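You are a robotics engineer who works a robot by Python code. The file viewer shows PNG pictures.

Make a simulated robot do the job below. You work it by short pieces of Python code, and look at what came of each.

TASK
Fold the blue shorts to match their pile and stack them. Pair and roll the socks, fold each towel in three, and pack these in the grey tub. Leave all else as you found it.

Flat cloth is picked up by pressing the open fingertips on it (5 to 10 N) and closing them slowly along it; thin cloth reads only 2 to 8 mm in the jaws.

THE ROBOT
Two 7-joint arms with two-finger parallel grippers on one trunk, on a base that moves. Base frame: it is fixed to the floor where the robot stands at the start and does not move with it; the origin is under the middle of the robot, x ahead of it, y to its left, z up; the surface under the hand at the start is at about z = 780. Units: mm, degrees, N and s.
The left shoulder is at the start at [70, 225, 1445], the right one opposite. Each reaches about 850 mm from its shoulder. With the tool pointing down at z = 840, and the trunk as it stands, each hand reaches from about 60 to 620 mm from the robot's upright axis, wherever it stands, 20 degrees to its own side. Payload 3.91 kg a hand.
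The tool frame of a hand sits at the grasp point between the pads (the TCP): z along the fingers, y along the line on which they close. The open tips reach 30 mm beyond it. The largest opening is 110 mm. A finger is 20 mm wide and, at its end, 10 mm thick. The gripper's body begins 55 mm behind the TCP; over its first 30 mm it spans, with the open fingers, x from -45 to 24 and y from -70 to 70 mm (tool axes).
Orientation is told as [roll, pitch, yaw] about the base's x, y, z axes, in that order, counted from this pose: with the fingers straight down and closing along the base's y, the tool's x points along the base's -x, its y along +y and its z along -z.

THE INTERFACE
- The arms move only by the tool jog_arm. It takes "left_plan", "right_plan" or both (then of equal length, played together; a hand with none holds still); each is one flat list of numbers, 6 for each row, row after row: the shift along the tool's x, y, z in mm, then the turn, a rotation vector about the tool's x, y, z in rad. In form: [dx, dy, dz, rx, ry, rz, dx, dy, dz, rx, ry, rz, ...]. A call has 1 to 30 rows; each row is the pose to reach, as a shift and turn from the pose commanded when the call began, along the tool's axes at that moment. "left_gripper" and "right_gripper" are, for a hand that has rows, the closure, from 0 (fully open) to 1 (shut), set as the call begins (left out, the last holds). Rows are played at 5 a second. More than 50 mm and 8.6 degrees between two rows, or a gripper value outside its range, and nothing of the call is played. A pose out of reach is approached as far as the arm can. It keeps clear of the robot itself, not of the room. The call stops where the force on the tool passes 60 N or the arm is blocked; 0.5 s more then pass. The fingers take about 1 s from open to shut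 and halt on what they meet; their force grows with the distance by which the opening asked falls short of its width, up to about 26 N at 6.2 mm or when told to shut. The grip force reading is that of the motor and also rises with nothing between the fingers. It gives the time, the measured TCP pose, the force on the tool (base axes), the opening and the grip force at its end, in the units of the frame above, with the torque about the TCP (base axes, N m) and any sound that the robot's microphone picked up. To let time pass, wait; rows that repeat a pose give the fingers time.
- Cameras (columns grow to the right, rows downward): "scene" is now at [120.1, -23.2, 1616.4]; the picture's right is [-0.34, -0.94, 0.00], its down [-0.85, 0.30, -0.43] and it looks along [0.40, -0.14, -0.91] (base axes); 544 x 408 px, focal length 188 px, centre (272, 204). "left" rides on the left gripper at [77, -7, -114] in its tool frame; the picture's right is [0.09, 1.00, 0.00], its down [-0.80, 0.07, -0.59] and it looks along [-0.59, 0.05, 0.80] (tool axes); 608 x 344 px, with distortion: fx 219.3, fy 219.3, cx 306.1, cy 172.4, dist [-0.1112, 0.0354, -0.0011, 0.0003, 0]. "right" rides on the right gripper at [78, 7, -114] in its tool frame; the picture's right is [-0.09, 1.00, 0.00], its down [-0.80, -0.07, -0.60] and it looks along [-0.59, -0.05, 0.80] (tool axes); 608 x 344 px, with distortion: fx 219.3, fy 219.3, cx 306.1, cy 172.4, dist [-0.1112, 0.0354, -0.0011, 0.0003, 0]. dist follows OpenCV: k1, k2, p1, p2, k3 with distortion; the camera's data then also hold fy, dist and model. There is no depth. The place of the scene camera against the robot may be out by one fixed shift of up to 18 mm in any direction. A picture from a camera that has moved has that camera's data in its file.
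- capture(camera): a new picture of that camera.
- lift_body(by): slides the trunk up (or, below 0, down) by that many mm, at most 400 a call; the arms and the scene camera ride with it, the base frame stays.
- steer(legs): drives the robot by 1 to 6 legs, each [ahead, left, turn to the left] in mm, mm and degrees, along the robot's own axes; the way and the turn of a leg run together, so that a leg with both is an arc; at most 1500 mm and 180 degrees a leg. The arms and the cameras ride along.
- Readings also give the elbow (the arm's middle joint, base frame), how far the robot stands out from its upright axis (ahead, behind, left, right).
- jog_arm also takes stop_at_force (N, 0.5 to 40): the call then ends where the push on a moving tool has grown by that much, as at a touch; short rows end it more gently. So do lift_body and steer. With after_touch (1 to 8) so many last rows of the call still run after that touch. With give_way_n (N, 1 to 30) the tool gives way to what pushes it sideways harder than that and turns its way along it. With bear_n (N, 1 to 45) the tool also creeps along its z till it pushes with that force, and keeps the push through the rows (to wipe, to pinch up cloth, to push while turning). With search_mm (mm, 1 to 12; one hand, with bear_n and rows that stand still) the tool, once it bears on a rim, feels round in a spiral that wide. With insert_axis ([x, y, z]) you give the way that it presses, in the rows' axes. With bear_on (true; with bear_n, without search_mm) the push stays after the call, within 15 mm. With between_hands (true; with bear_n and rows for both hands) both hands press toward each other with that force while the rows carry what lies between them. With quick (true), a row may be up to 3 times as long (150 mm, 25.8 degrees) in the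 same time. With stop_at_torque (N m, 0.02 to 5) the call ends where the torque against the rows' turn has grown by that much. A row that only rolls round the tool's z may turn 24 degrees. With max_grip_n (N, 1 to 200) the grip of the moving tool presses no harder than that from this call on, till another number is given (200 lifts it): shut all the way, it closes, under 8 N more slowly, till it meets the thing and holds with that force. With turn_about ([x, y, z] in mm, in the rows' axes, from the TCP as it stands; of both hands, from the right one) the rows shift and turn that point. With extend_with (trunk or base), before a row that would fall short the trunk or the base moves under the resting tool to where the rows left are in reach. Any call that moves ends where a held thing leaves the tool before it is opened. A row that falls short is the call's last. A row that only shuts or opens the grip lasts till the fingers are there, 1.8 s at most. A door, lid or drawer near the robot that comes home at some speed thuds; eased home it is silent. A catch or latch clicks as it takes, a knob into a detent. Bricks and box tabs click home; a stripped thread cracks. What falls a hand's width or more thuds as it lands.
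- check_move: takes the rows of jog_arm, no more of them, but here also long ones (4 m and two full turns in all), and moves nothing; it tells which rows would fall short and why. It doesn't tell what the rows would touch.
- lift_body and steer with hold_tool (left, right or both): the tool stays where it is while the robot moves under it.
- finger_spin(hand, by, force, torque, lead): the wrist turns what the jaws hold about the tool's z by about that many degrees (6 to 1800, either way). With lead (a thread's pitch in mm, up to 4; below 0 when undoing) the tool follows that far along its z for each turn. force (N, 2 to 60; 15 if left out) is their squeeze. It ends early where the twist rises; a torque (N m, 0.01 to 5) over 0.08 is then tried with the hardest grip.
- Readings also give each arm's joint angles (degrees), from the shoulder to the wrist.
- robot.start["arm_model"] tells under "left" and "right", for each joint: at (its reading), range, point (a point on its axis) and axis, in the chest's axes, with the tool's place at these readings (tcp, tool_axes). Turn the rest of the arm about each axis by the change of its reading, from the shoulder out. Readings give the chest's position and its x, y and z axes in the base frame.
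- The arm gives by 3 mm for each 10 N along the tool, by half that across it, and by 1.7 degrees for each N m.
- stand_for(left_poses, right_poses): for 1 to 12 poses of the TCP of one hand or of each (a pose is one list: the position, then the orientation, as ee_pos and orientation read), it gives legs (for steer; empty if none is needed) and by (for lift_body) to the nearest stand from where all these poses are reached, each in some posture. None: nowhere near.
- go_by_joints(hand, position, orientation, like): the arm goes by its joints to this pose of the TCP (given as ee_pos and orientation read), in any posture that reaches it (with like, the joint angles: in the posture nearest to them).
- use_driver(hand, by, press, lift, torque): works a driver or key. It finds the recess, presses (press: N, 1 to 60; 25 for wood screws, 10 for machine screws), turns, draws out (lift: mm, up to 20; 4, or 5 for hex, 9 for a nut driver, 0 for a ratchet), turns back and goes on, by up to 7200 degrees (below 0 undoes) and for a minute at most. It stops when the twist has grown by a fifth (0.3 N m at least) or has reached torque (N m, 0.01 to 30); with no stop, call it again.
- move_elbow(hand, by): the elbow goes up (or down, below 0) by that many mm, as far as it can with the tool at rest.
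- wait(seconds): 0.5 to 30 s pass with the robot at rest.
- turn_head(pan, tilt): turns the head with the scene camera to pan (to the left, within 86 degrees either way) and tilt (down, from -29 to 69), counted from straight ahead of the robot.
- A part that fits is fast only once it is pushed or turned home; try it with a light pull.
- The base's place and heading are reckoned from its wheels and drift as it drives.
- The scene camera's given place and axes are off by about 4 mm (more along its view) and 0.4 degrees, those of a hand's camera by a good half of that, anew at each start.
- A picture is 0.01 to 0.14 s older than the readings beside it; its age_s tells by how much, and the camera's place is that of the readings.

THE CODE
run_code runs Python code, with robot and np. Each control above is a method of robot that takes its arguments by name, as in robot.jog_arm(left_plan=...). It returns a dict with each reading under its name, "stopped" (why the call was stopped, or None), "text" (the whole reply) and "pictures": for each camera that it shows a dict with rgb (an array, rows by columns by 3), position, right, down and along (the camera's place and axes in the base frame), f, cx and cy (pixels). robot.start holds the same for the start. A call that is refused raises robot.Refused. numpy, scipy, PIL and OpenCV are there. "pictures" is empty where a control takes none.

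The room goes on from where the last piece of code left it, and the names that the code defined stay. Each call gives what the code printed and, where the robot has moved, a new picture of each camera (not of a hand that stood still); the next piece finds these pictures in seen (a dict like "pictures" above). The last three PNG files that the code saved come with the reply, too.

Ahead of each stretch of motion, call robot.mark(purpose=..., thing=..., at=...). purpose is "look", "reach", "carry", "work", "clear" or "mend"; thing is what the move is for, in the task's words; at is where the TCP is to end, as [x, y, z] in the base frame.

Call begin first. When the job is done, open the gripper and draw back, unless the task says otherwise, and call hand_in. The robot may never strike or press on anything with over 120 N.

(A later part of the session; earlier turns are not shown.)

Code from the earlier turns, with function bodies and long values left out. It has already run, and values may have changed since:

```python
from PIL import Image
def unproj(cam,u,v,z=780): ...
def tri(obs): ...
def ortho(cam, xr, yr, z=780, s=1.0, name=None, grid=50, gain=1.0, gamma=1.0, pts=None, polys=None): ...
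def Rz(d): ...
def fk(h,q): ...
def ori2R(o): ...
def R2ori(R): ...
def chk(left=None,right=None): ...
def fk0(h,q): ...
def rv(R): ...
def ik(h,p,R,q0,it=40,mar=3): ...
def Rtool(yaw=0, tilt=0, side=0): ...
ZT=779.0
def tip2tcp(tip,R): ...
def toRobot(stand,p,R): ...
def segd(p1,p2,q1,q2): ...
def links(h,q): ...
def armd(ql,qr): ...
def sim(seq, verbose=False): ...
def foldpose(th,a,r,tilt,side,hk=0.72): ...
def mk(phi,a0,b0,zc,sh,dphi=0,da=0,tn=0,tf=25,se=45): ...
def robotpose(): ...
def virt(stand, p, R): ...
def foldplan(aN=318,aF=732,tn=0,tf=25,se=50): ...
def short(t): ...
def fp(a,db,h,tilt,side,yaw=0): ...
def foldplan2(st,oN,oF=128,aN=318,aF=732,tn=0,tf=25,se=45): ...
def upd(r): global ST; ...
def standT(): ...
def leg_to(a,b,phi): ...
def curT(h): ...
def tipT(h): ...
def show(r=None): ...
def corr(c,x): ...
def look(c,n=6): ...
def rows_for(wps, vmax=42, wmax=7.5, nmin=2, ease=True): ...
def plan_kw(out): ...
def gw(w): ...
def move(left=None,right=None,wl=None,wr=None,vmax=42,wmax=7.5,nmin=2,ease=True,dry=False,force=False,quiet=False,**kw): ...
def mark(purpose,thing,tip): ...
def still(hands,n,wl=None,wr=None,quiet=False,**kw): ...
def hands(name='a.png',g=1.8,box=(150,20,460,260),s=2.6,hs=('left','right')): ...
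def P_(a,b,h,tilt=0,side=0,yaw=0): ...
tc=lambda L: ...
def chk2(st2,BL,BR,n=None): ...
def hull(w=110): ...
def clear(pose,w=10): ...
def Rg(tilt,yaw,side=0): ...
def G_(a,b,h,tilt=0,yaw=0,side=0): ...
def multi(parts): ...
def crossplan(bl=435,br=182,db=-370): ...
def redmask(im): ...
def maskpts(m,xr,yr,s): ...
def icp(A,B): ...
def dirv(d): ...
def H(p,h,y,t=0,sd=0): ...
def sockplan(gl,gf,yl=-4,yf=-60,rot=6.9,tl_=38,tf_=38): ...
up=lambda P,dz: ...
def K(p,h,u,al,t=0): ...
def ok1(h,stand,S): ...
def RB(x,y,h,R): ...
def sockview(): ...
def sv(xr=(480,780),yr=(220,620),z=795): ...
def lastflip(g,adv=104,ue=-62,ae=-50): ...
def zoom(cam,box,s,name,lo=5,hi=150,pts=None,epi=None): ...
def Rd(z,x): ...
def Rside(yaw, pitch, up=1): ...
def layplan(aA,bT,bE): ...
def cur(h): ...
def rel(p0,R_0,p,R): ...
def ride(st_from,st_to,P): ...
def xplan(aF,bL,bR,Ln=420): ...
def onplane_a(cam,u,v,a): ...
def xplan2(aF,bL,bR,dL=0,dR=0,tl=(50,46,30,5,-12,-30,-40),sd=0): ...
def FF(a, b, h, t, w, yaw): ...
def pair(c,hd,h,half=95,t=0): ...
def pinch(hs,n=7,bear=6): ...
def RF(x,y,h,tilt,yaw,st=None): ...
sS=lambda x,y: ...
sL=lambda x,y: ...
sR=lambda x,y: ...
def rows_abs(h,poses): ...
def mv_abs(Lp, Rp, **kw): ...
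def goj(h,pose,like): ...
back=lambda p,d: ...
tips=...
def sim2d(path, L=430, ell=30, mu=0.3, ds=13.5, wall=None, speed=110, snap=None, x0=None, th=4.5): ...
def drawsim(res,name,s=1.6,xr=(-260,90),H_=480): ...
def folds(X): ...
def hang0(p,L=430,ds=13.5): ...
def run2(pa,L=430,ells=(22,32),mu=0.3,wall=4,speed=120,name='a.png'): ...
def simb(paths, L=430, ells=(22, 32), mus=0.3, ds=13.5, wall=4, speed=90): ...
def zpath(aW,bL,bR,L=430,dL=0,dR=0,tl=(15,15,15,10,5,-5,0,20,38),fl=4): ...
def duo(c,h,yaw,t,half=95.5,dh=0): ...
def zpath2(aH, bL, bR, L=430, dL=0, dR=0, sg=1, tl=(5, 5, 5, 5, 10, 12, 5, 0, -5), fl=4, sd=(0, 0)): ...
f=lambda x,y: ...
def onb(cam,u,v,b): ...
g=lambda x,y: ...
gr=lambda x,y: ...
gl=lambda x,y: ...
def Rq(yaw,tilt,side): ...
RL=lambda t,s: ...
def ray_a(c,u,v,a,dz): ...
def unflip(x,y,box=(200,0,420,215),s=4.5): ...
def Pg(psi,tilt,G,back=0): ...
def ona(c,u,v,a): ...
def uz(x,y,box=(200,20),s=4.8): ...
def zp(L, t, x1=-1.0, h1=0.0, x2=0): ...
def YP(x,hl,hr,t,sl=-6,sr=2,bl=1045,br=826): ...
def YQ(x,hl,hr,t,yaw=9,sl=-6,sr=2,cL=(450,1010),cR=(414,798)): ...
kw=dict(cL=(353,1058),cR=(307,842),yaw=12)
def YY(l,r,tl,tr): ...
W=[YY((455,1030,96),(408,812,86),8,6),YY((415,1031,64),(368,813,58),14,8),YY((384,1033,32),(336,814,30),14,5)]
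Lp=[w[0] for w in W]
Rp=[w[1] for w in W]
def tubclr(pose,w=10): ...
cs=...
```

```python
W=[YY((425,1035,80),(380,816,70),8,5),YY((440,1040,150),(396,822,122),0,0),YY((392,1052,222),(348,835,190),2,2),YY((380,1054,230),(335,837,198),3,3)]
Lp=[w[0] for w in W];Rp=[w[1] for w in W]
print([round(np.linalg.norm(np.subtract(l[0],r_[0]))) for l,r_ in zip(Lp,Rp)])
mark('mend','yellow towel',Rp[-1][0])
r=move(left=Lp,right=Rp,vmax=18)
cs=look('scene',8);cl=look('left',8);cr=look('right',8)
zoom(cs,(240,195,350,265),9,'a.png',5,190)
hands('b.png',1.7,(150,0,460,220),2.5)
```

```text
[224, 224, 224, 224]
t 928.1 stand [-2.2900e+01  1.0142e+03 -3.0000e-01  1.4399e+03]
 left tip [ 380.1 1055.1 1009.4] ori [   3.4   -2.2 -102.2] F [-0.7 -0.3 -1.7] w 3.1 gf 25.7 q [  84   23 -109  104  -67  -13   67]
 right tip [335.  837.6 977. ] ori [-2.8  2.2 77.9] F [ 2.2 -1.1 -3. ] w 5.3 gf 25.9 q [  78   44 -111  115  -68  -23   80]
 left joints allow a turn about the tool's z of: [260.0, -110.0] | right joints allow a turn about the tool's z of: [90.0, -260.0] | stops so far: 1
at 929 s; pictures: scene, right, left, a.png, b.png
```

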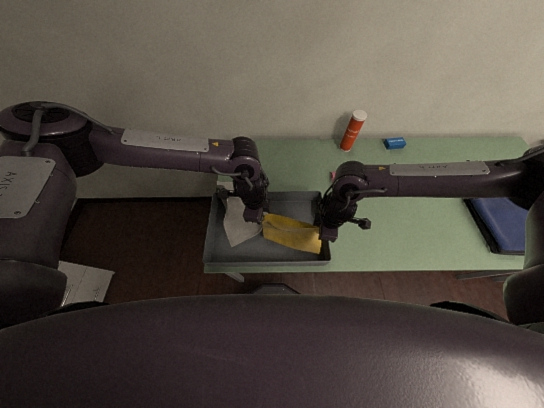

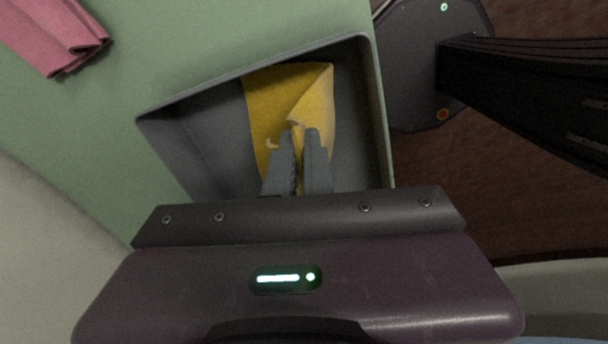

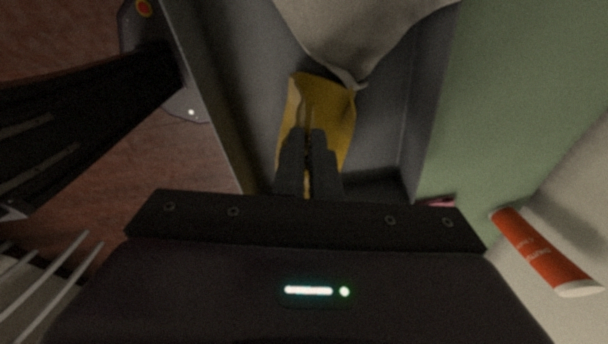

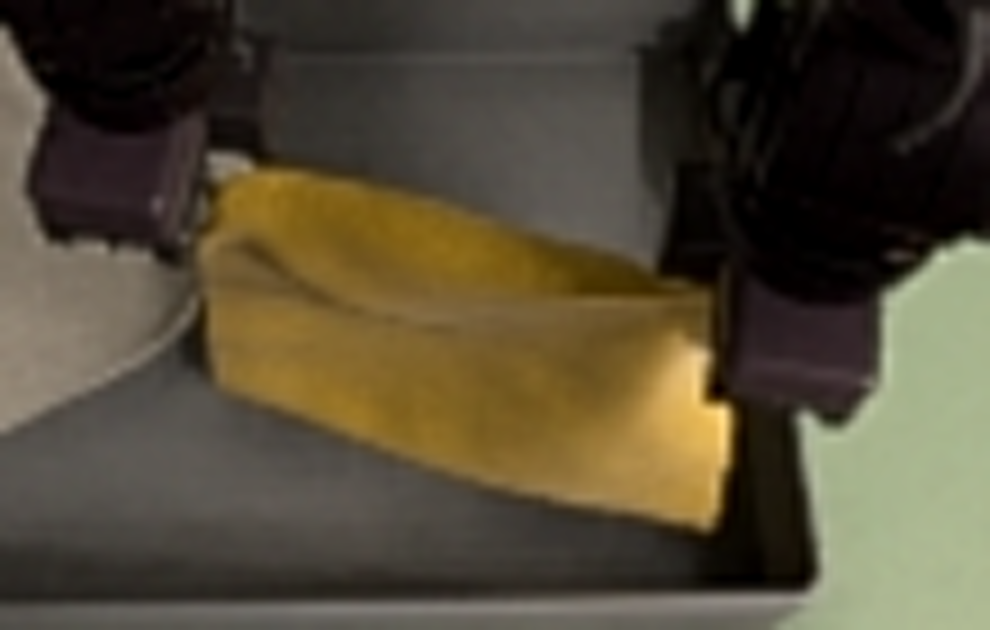

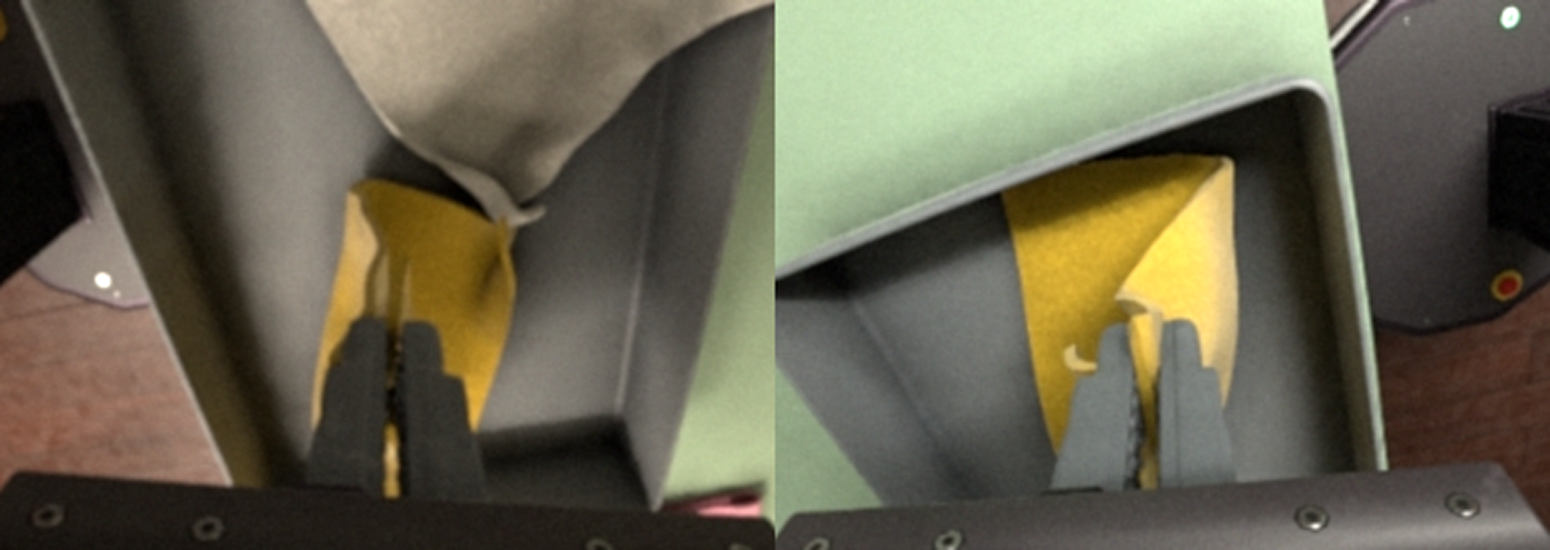

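```python
print(tri([(cl,289,76),(cs,264,237.3)]),tri([(cr,332,63),(cs,319,253.4)]))
W=[YY((415,1047,212),(372,828,186),0,0),YY((490,1030,146),(448,812,120),-4,-4),YY((502,1028,122),(460,811,98),0,0)]
Lp=[w[0] for w in W];Rp=[w[1] for w in W]
mark('work','yellow towel',Rp[-1][0])
r=move(left=Lp,right=Rp,vmax=14)
cs=look('scene',8);cl=look('left',8);cr=look('right',8)
ortho(cs,(220,560),(740,1200),790,2.3,'a.png',50,1.4)
hands('b.png',1.7,(130,0,480,220),2.2)
```

```text
(array([ 363.9196225 , 1049.01375172,  806.09585359]), [array([0.3, 0.3]), array([-0.1,  0.1])]) (array([294.7027201 , 813.42701845, 806.96664908]), [array([ 1.1, -1.3]), array([-0.3, -0.4])])
t 932.5 stand [-2.2900e+01  1.0142e+03 -3.0000e-01  1.4403e+03]
 left tip [ 502.2 1027.8  900.9] ori [-1.000e-01 -1.700e+00 -1.021e+02] F [ 1.8 -0.9 -0.2] w 3.1 gf 26.1 q [  73    0 -117   49  -58    4   43]
 right tip [460.9 810.9 877.8] ori [-0.3  1.7 78. ] F [ 1.8 -0.8 -1. ] w 5.3 gf 26.2 q [  70   30 -113   73  -55   -8   56]
 left joints allow a turn about the tool's z of: [240.0, -230.0] | right joints allow a turn about the tool's z of: [300.0, -240.0] | stops so far: 1
at 933 s; pictures: scene, right, left, a.png, b.png
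```

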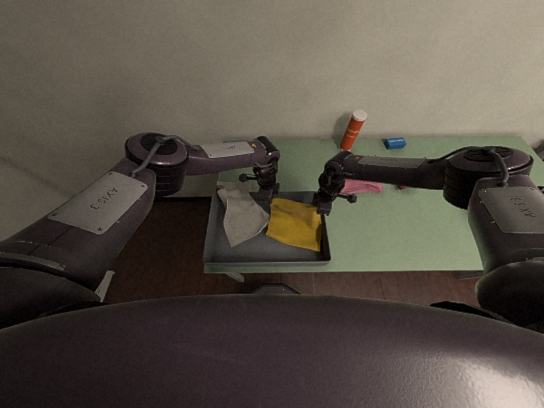

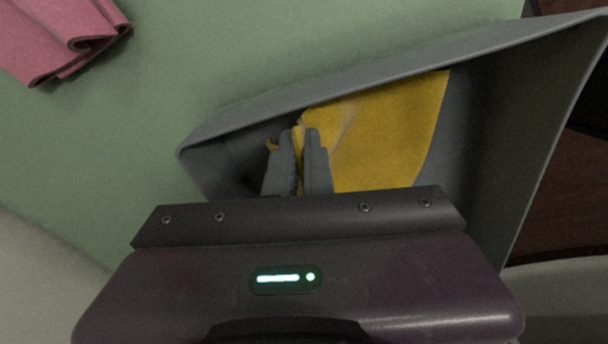

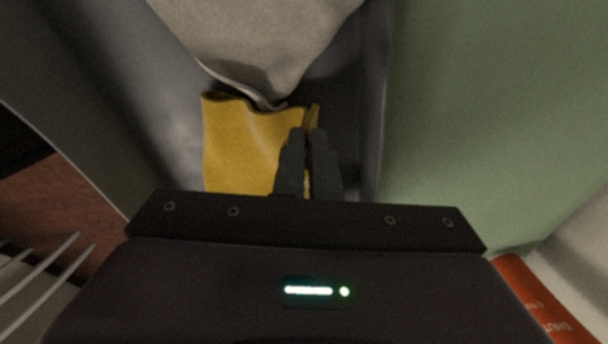

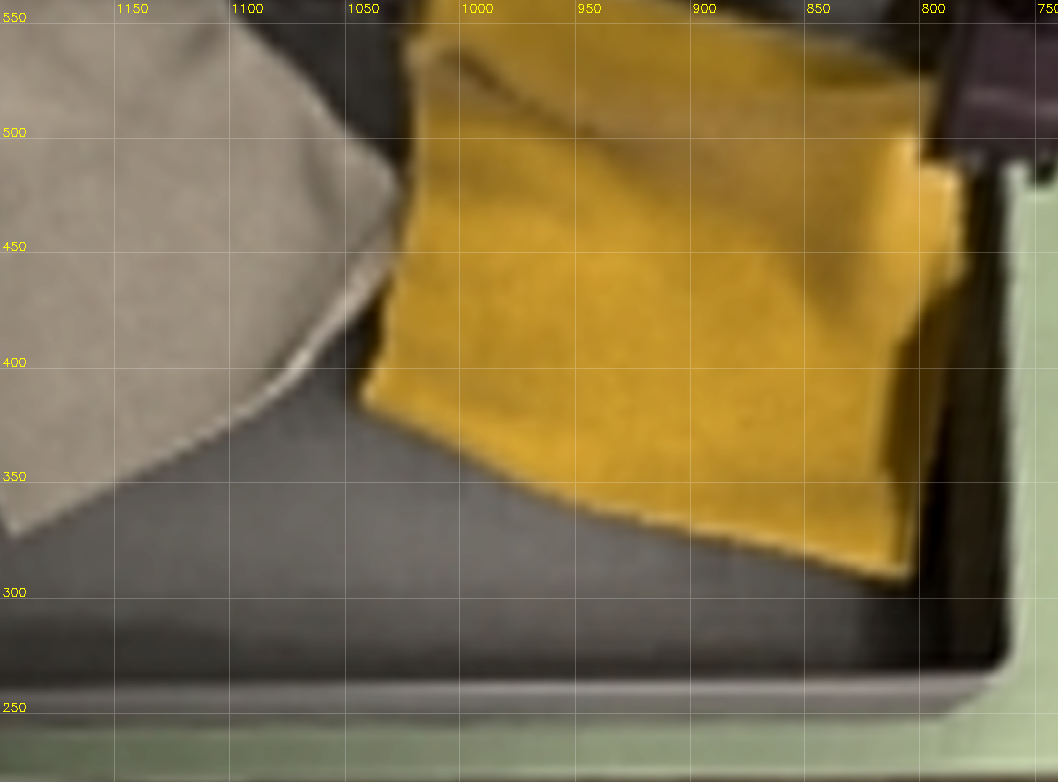

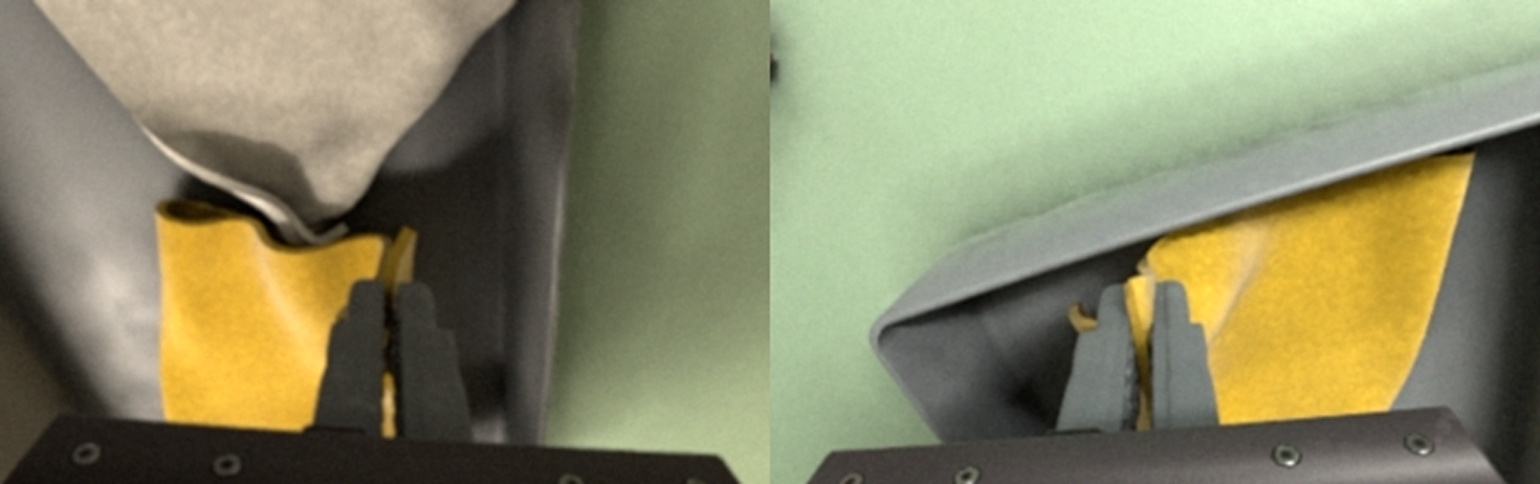

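```python
W=[YY((501,1028,92),(455,811,70),4,4),YY((464,1031,60),(414,813,48),14,10),YY((408,1033,32),(358,815,30),18,10)]
Lp=[w[0] for w in W];Rp=[w[1] for w in W]
print([tubclr(p) for p in Lp+Rp])
if min(tubclr(p) for p in Lp+Rp)>4:
    mark('work','yellow towel',Rp[-1][0])
    r=move(left=Lp,right=Rp,vmax=12)
    cs=look('scene',8);cl=look('left',8);cr=look('right',8)
    ortho(cs,(220,560),(740,1200),795,2.3,'a.png',50,1.4)
    hands('b.png',1.7,(130,0,480,220),2.2)
```

```text
[76.9, 57.2, 34.6, 51.5, 22.3, 9.1]
t 937.2 stand [-2.2900e+01  1.0142e+03 -3.0000e-01  1.4386e+03]
 left tip [ 408.2 1032.8  810.5] ori [  17.9   -1.8 -102.5] F [ 0.1 -1.1 -1.6] w 3.1 gf 25.6 q [  63   11 -125   75  -31  -30   48]
 right tip [357.6 815.  809.2] ori [-9.8  2.  77.8] F [ 4.  -1.3 -0.6] w 5.3 gf 26.3 q [  60   36 -120   88  -37  -32   59]
 left joints allow a turn about the tool's z of: [240.0, -270.0] | right joints allow a turn about the tool's z of: [270.0, -250.0] | stops so far: 1
at 937 s; pictures: scene, right, left, a.png, b.png
```

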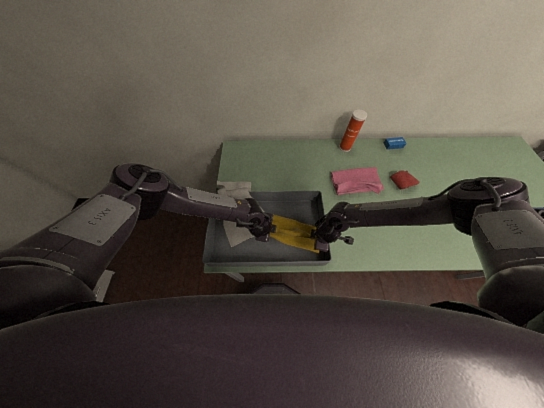

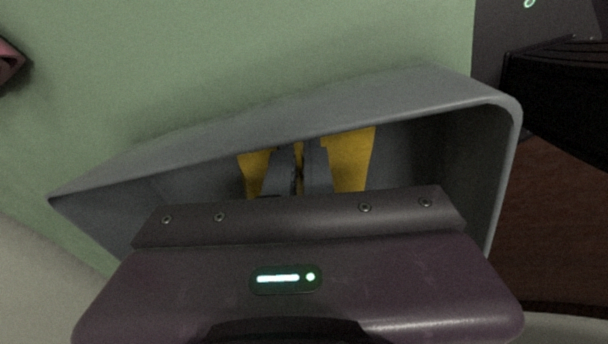

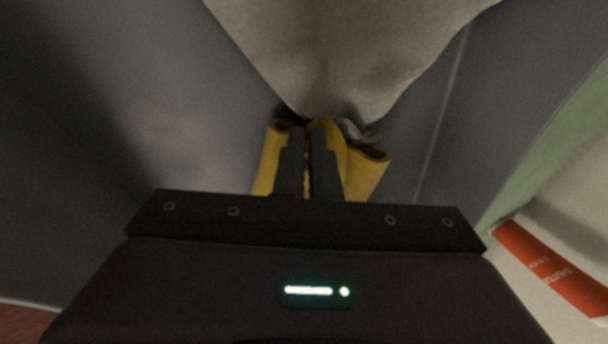

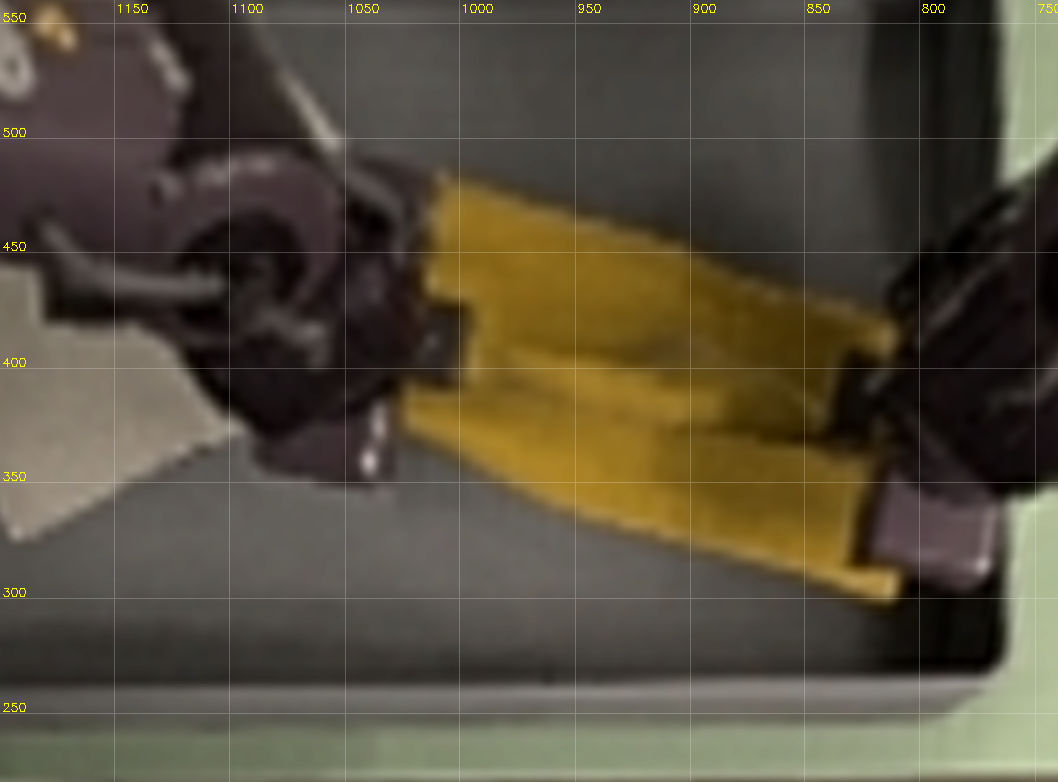

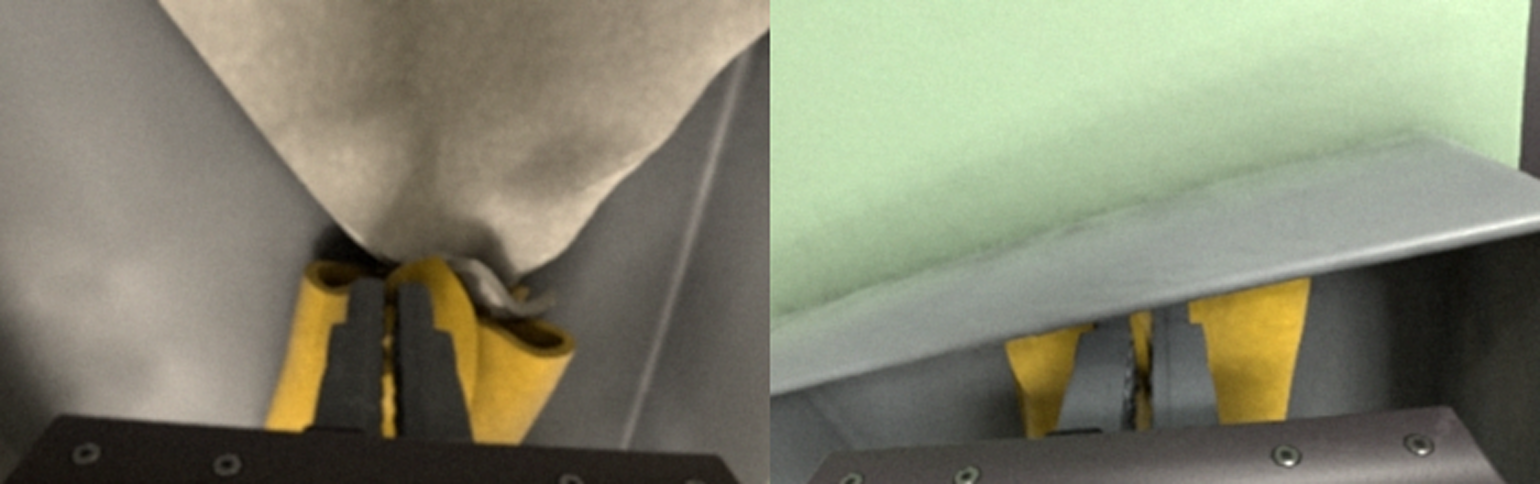

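```python
W1_=[YY((398,1035,29),(348,817,28),16,8)]
W2_=[YY((372,1040,27),(318,822,27),12,3),YY((352,1048,50),(298,828,48),8,0),YY((360,1075,150),(310,840,150),4,0)]
print([tubclr(p,26) for w in W1_+W2_ for p in w])
mark('clear','yellow towel',W2_[-1][1][0])
r=move(left=[W1_[0][0]],right=[W1_[0][1]],wl=26,wr=26,nmin=4,quiet=True)
r=move(left=[w[0] for w in W2_],right=[w[1] for w in W2_],vmax=16)
cs=look('scene',8);cl=look('left',8);cr=look('right',8)
ortho(cs,(220,560),(740,1200),795,2.3,'a.png',50,1.4)
hands('b.png',1.7,(130,0,480,220),2.2)
```

```text
[28.9, 5.0, 13.8, 8.6, 25.5, 33.4, 131.0, 135.4]
t 941.5 stand [-2.2900e+01  1.0142e+03 -3.0000e-01  1.4400e+03]
 left tip [ 360.8 1075.4  929.3] ori [   4.    -2.3 -102.4] F [ 0.5 -1.3 -2.5] w 26.2 gf 0.1 q [  76   24 -116   99  -56  -20   60]
 right tip [310.  840.2 928.9] ori [-0.3  1.8 78.1] F [ 0.4  0.5 -1.7] w 26.2 gf 0.1 q [  71   43 -113  110  -62  -26   76]
 left joints allow a turn about the tool's z of: [250.0, -130.0] | right joints allow a turn about the tool's z of: [100.0, -260.0] | stops so far: 1
at 942 s; pictures: scene, right, left, a.png, b.png
```

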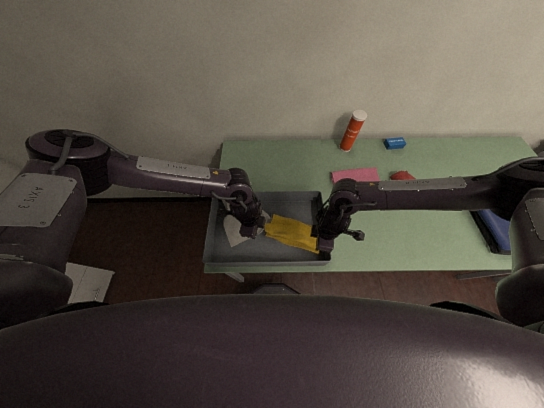

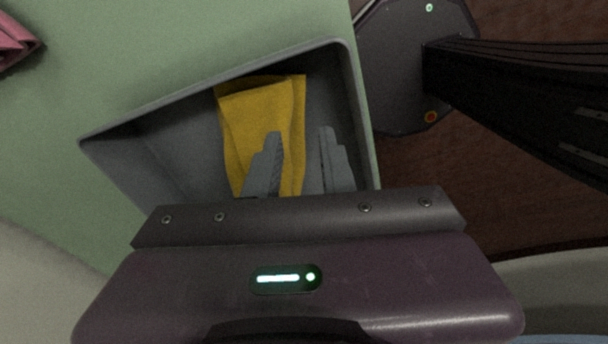

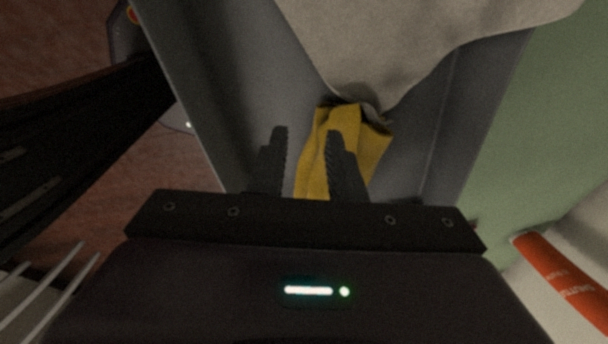

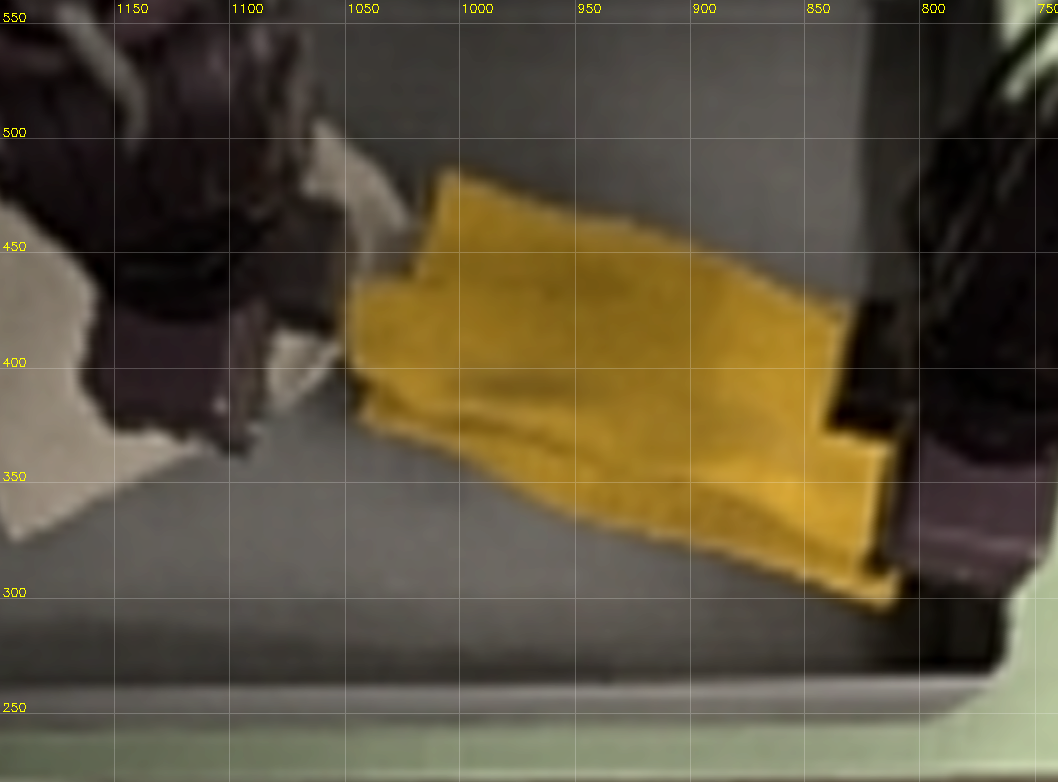

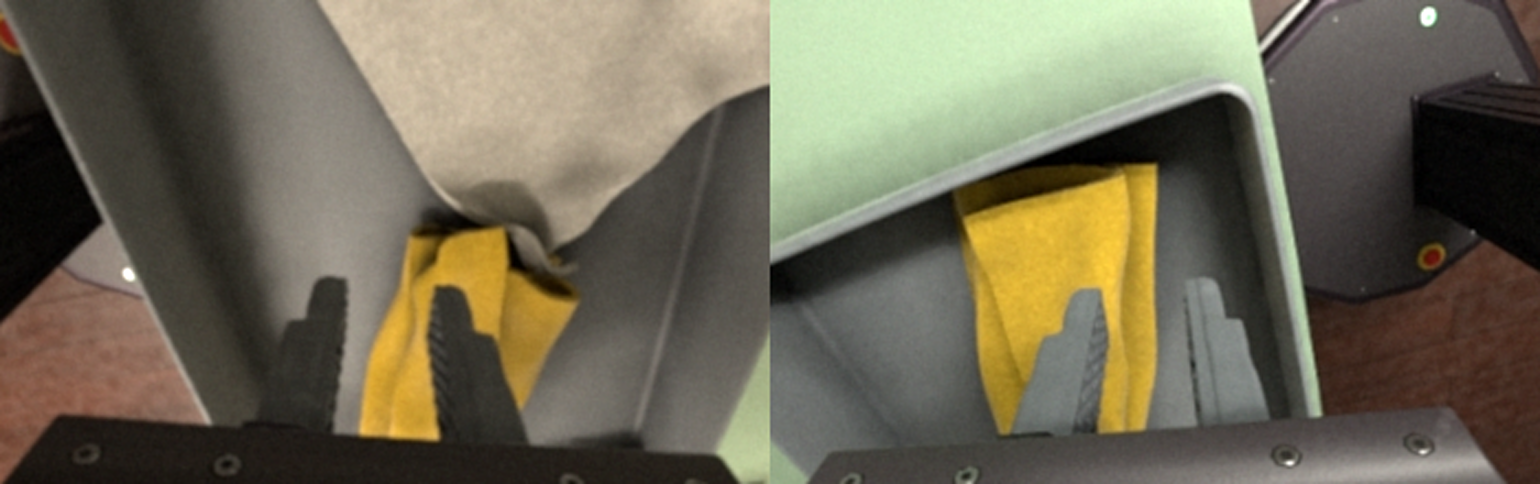

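```python
cs=look('scene',16);cl=look('left',16);cr=look('right',16)
zoom(cr,(195,55,335,205),7,'a.png',10,170)
zoom(cl,(280,85,410,210),8,'b.png',10,150)
ortho(cr,(260,520),(770,1080),802,3.2,'c.png',50,1.6)
```

```text
at 942 s; pictures: a.png, b.png, c.png
```

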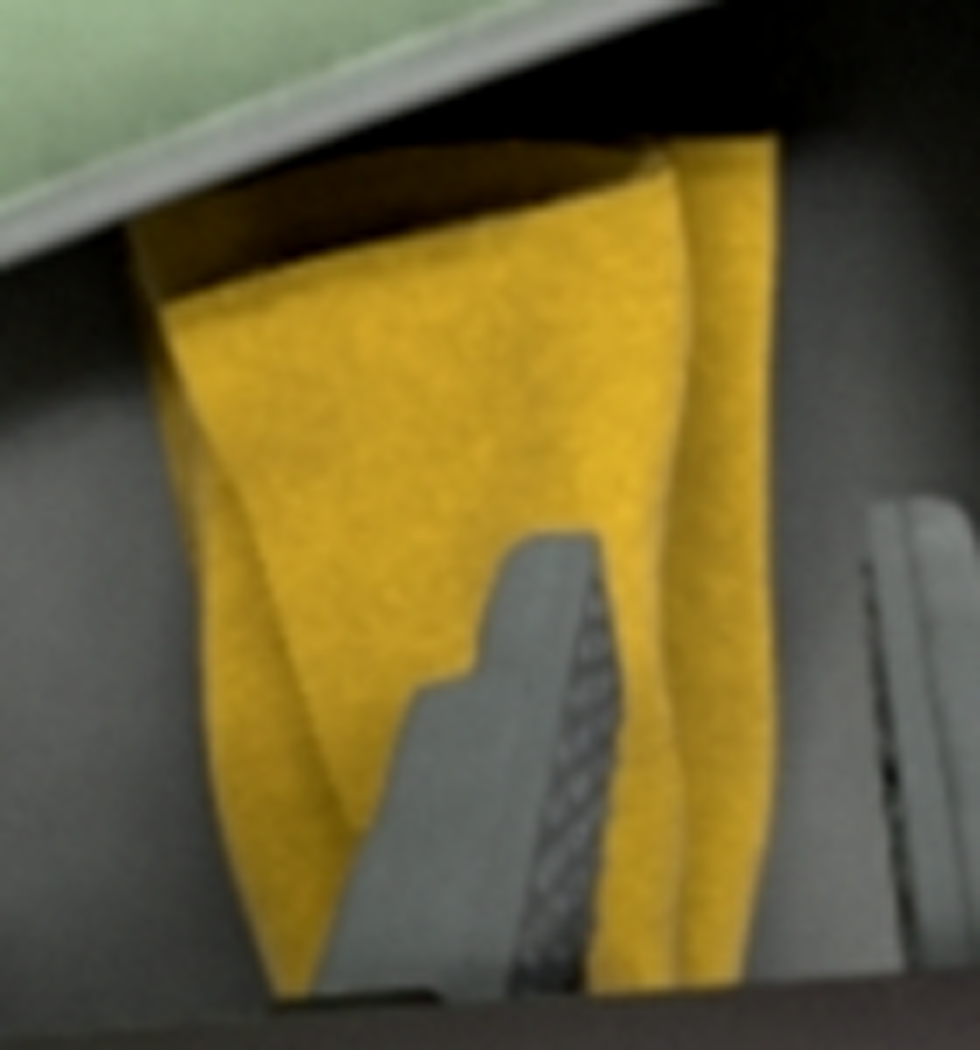

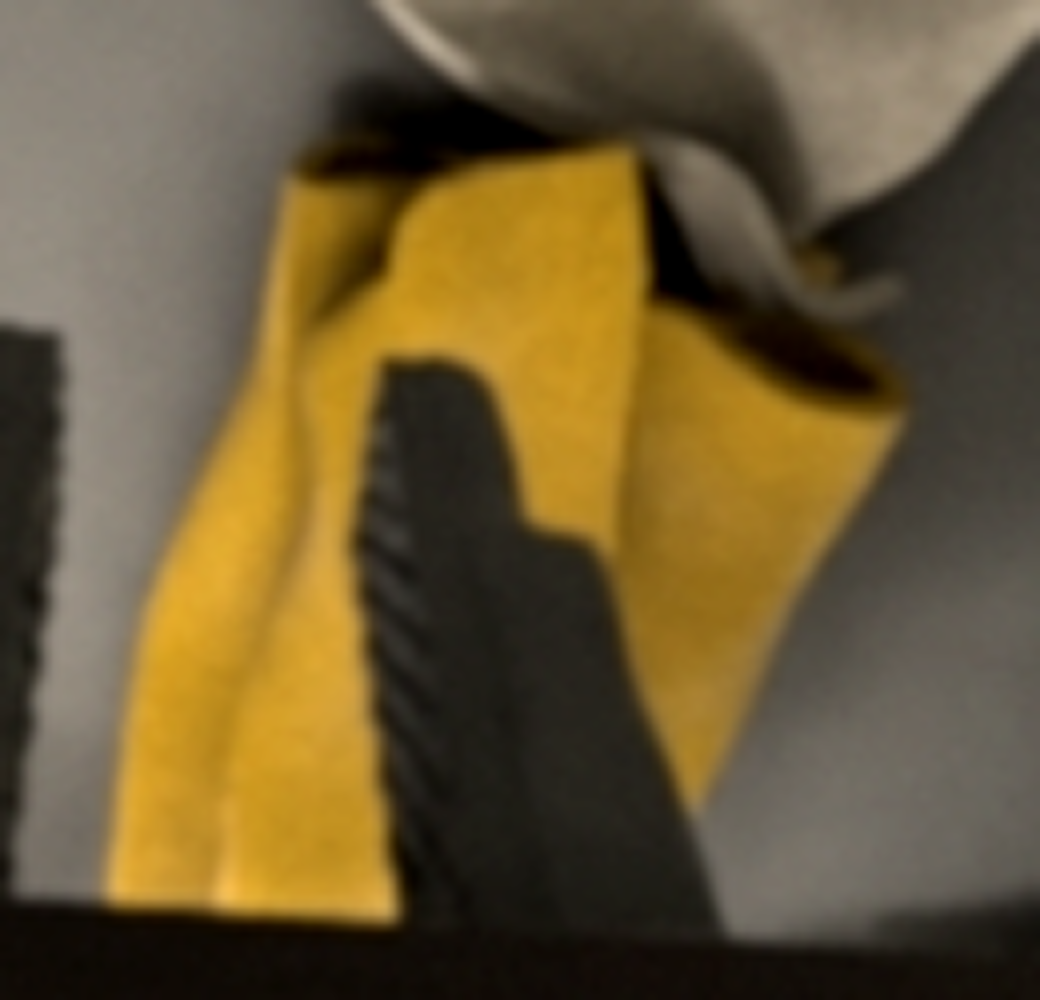

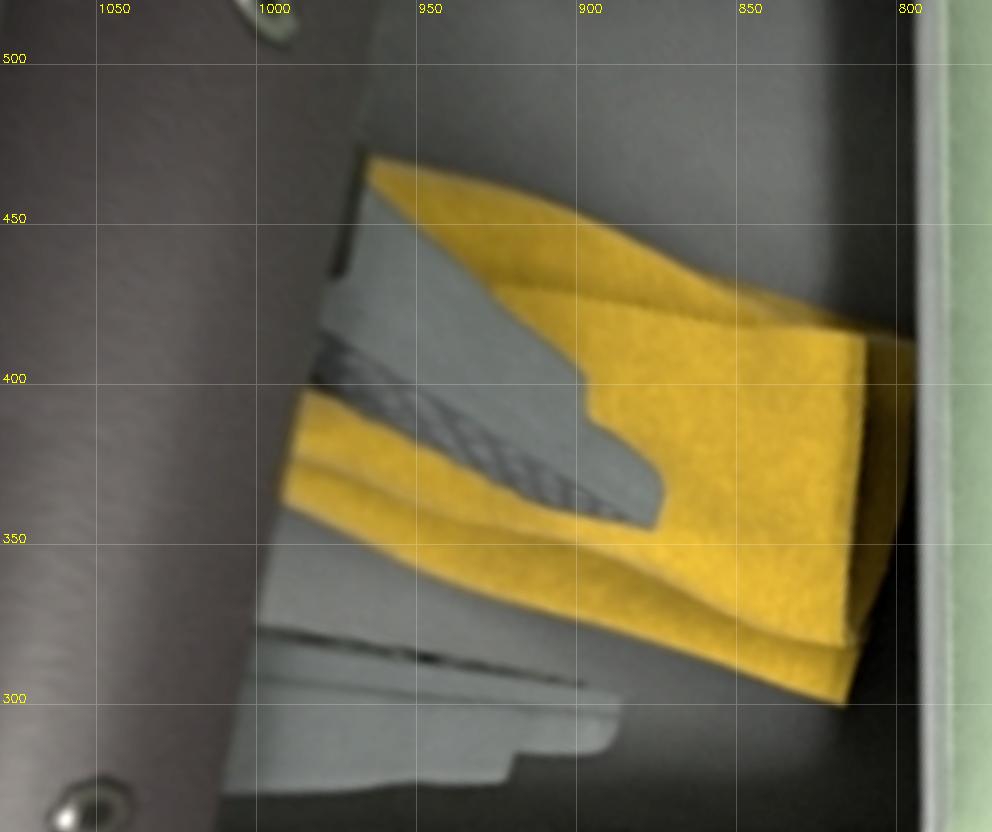

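```python
def zp_(x,y,box,s): return (box[0]+x/s-.5,box[1]+y/s-.5)
uS=zp_(635,150,(280,85),8);uP=zp_(160,305,(195,55),7)
zoom(cs,(250,205,330,260),12,'a.png',20,170,epi=[(cl,*uS,[790,805,820,835]),(cr,*uP,[790,805,820])])
for z in (800,810,820): print(z,np.round(unproj(cl,*uS,z)),np.round(unproj(cl,*zp_(648,290,(280,85),8),z)),np.round(unproj(cl,*zp_(617,530,(280,85),8),z)),'|',np.round(unproj(cr,*uP,z)),np.round(unproj(cr,*zp_(240,490,(195,55),7),z)),np.round(unproj(cr,*zp_(345,820,(195,55),7),z)))
```

```text
800 [ 433. 1043.  800.] [ 436. 1017.  800.] [431. 968. 800.] | [415. 810. 800.] [418. 847. 800.] [433. 923. 800.]
810 [ 431. 1047.  810.] [ 433. 1023.  810.] [429. 975. 810.] | [411. 808. 810.] [413. 844. 810.] [427. 918. 810.]
820 [ 428. 1052.  820.] [ 431. 1028.  820.] [426. 983. 820.] | [406. 807. 820.] [409. 841. 820.] [422. 912. 820.]
at 942 s; pictures: a.png
```

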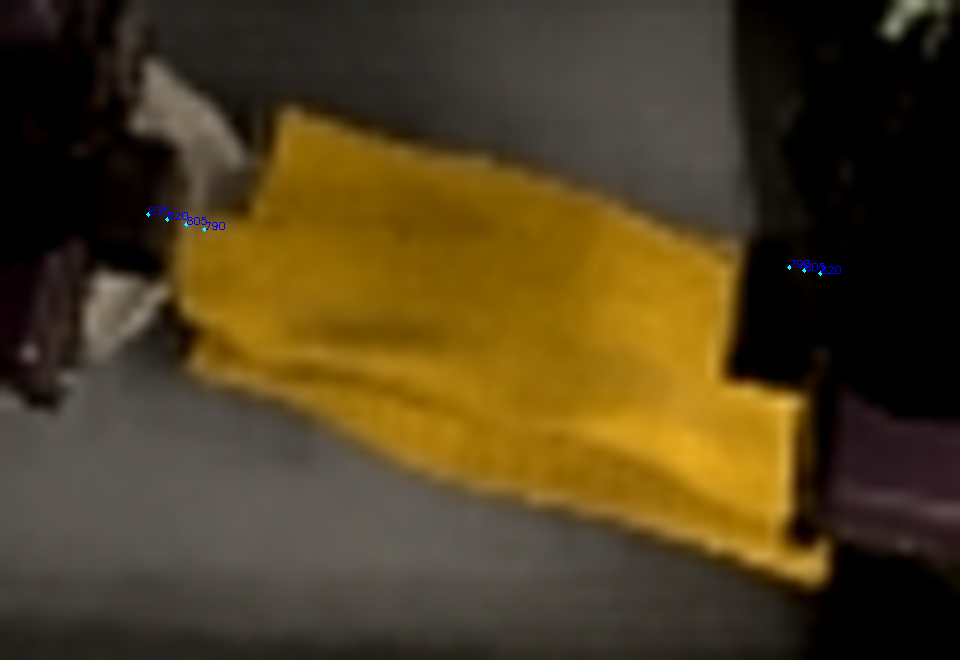

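```python
RLp=Rz(0)@Rg(-4,-90,0);RRp=Rz(-7)@Rg(-4,90,-3)
pL=np.array([422,1018,ZT+20.]);pR=np.array([402,829,ZT+20.])
print(tubclr((pR-[0,0,6],RRp),30),tubclr((pL-[0,0,6],RLp),30))
mark('reach','yellow towel',pR)
r=move(left=[(pL+[0,6,60],RLp),(pL+[0,0,22],RLp)],right=[(pR+[0,2,60],RRp),(pR+[0,0,22],RRp)],wl=30,wr=30,vmax=28)
cl=look('left',8);cr=look('right',8)
a=zoom(cl,(235,70,395,200),4,None,10,150,pts=[np.array([p[0],p[1],805]) for p in tips((pL,RLp),30)])
b=zoom(cr,(215,70,375,200),4,None,10,150,pts=[np.array([p[0],p[1],803]) for p in tips((pR,RRp),30)])
Image.fromarray(np.hstack([a,b])).save('a.png')
```

```text
7.6 56.2
t 943.5 stand [-2.2900e+01  1.0142e+03 -3.0000e-01  1.4389e+03]
 left tip [ 422.2 1018.2  820.6] ori [ -4.2   0.  -89.8] F [ 0.5 -1.9 -2.7] w 30.1 gf 0.1 q [  62   -3 -117   46  -55   -1   56]
 right tip [401.8 828.6 820.7] ori [ 4.1  3.3 83.2] F [ 2.2 -1.2 -1.3] w 30.1 gf 0.0 q [  63   26 -115   70  -53  -10   53]
 left joints allow a turn about the tool's z of: [250.0, -220.0] | right joints allow a turn about the tool's z of: [290.0, -240.0] | stops so far: 1
at 943 s; pictures: scene, right, left, a.png
```

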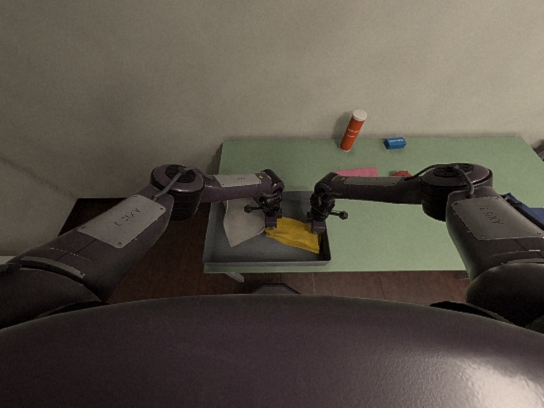

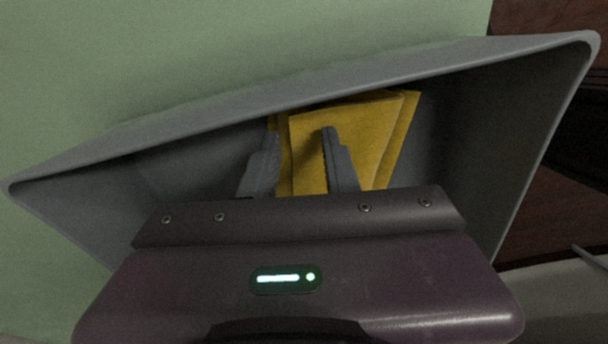

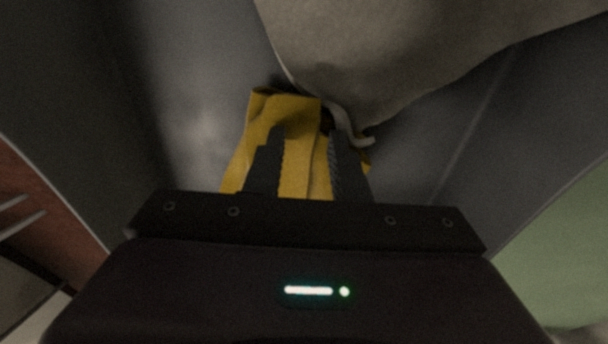

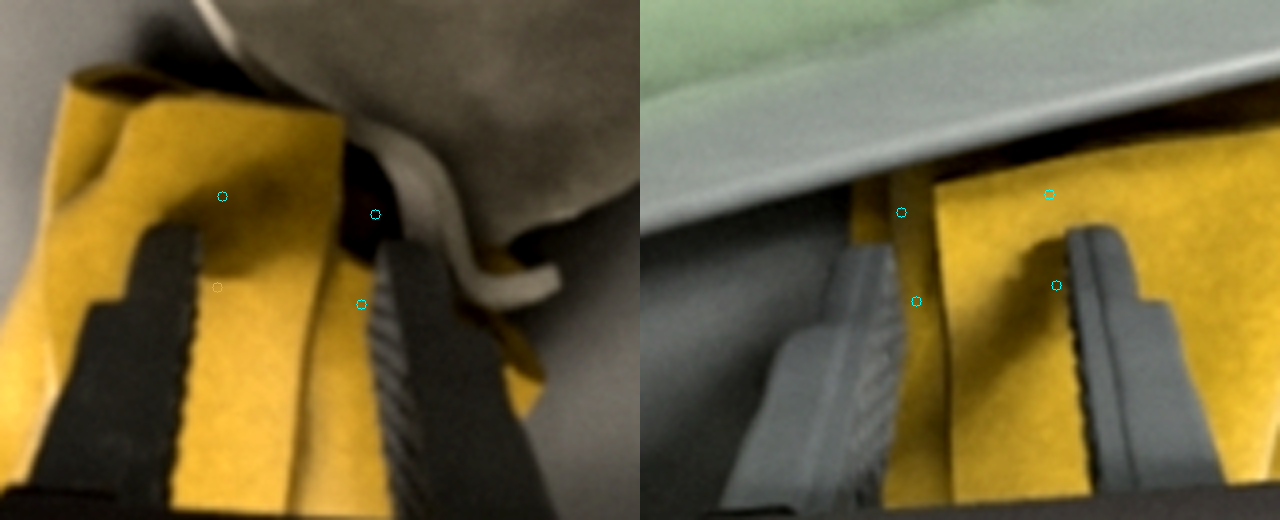

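```python
r=move(left=[(pL+[-4,-2,0],RLp)],right=[(pR+[-4,0,0],RRp)],vmax=10)
r=pinch(['left','right'],n=6,bear=3)
cl=look('left',8);cr=look('right',8)
a=zoom(cl,(235,70,395,200),4,None,10,150)
b=zoom(cr,(215,70,375,200),4,None,10,150)
Image.fromarray(np.hstack([a,b])).save('a.png')
```

```text
t 944.6 stand [-2.2900e+01  1.0142e+03 -3.0000e-01  1.4399e+03]
 left tip [ 418.8 1015.5  800.3] ori [ -4.1  -0.1 -89.8] F [ 0.1 -0.7  4.4] w 29.9 gf 0.0 q [  58   -6 -119   39  -53    0   53]
 right tip [397.7 828.7 799.8] ori [ 4.2  2.8 83.2] F [ 2.  -1.   2.5] w 30.1 gf 0.1 q [  61   24 -117   65  -50   -8   52]
 left joints allow a turn about the tool's z of: [250.0, -220.0] | right joints allow a turn about the tool's z of: [280.0, -240.0] | stops so far: 1
t 951.5 stand [-2.2900e+01  1.0142e+03 -3.0000e-01  1.4398e+03]
 left tip [ 417.8 1015.5  801.2] ori [ -4.2   0.3 -90. ] F [ 1.2 -0.4  2.9] w 7.3 gf 15.6 q [  58   -7 -119   39  -54    0   53]
 right tip [397.1 829.5 799.8] ori [ 4.2  2.5 83.2] F [ 3.1 -0.4  2.9] w 4.0 gf 3.8 q [  61   24 -117   66  -49   -8   52]
 left joints allow a turn about the tool's z of: [250.0, -220.0] | right joints allow a turn about the tool's z of: [280.0, -240.0] | stops so far: 1
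at 952 s; pictures: scene, right, left, a.png
```

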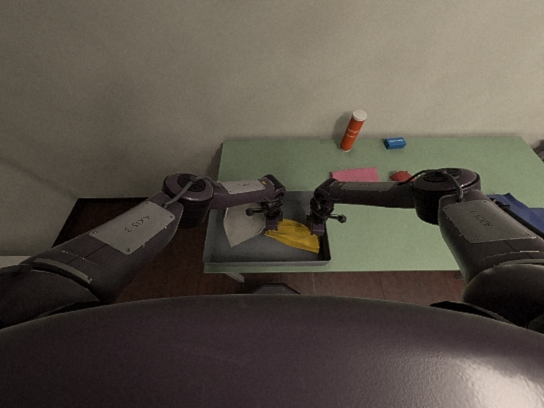

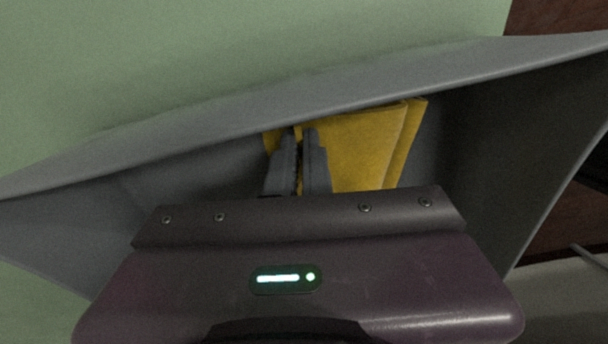

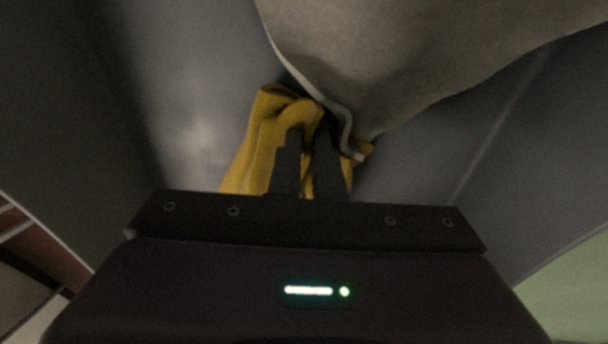

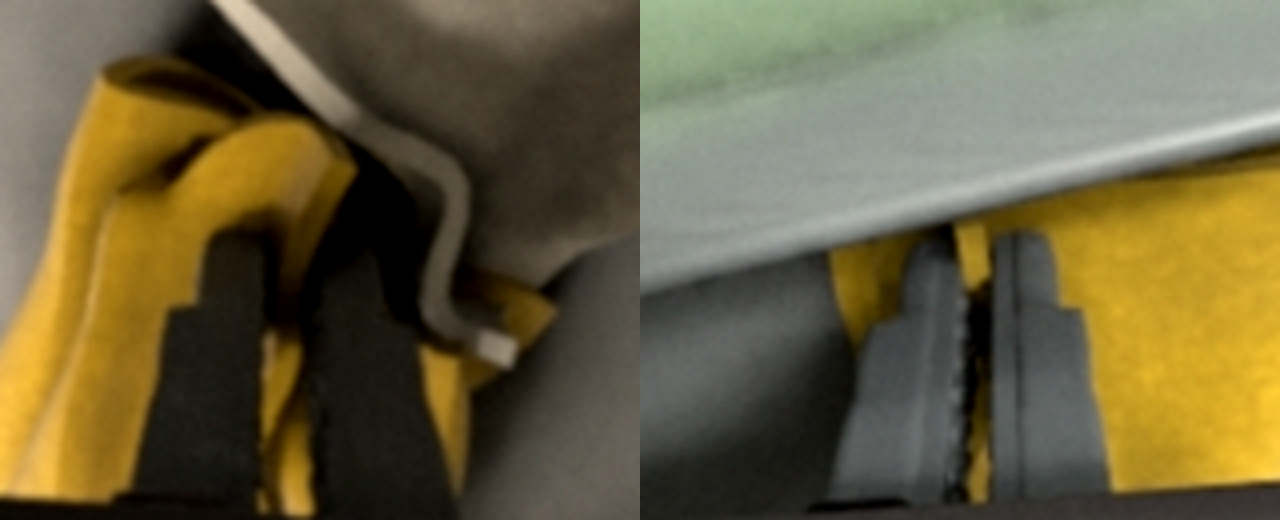

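```python
mark('mend','yellow towel',pR+[-4,0,40])
r=move(left=[(pL+[-6,0,38],RLp)],right=[(pR+[-6,0,38],RRp)],wl=0,wr=0,vmax=10,max_grip_n=200)
cl=look('left',8);cr=look('right',8);cs=look('scene',8)
a=zoom(cl,(225,60,405,200),3.8,None,10,150)
b=zoom(cr,(215,60,435,200),3.8,None,10,150)
Image.fromarray(np.hstack([a,b])).save('a.png')
zoom(cs,(250,200,340,260),10,'b.png',20,170)
```

```text
t 953.0 stand [-2.2900e+01  1.0142e+03 -3.0000e-01  1.4397e+03]
 left tip [ 415.7 1018.2  836.5] ori [ -3.8  -0.2 -90.1] F [ 0.9  0.5 -3.9] w 6.6 gf 14.2 q [  64    0 -115   54  -56   -5   57]
 right tip [397.  828.5 836.2] ori [ 4.1  3.4 83.2] F [ 0.5 -1.3 -1.9] w 3.7 gf 3.6 q [  65   28 -115   74  -54  -10   55]
 left joints allow a turn about the tool's z of: [250.0, -230.0] | right joints allow a turn about the tool's z of: [300.0, -240.0] | stops so far: 1
at 953 s; pictures: scene, right, left, a.png, b.png
```

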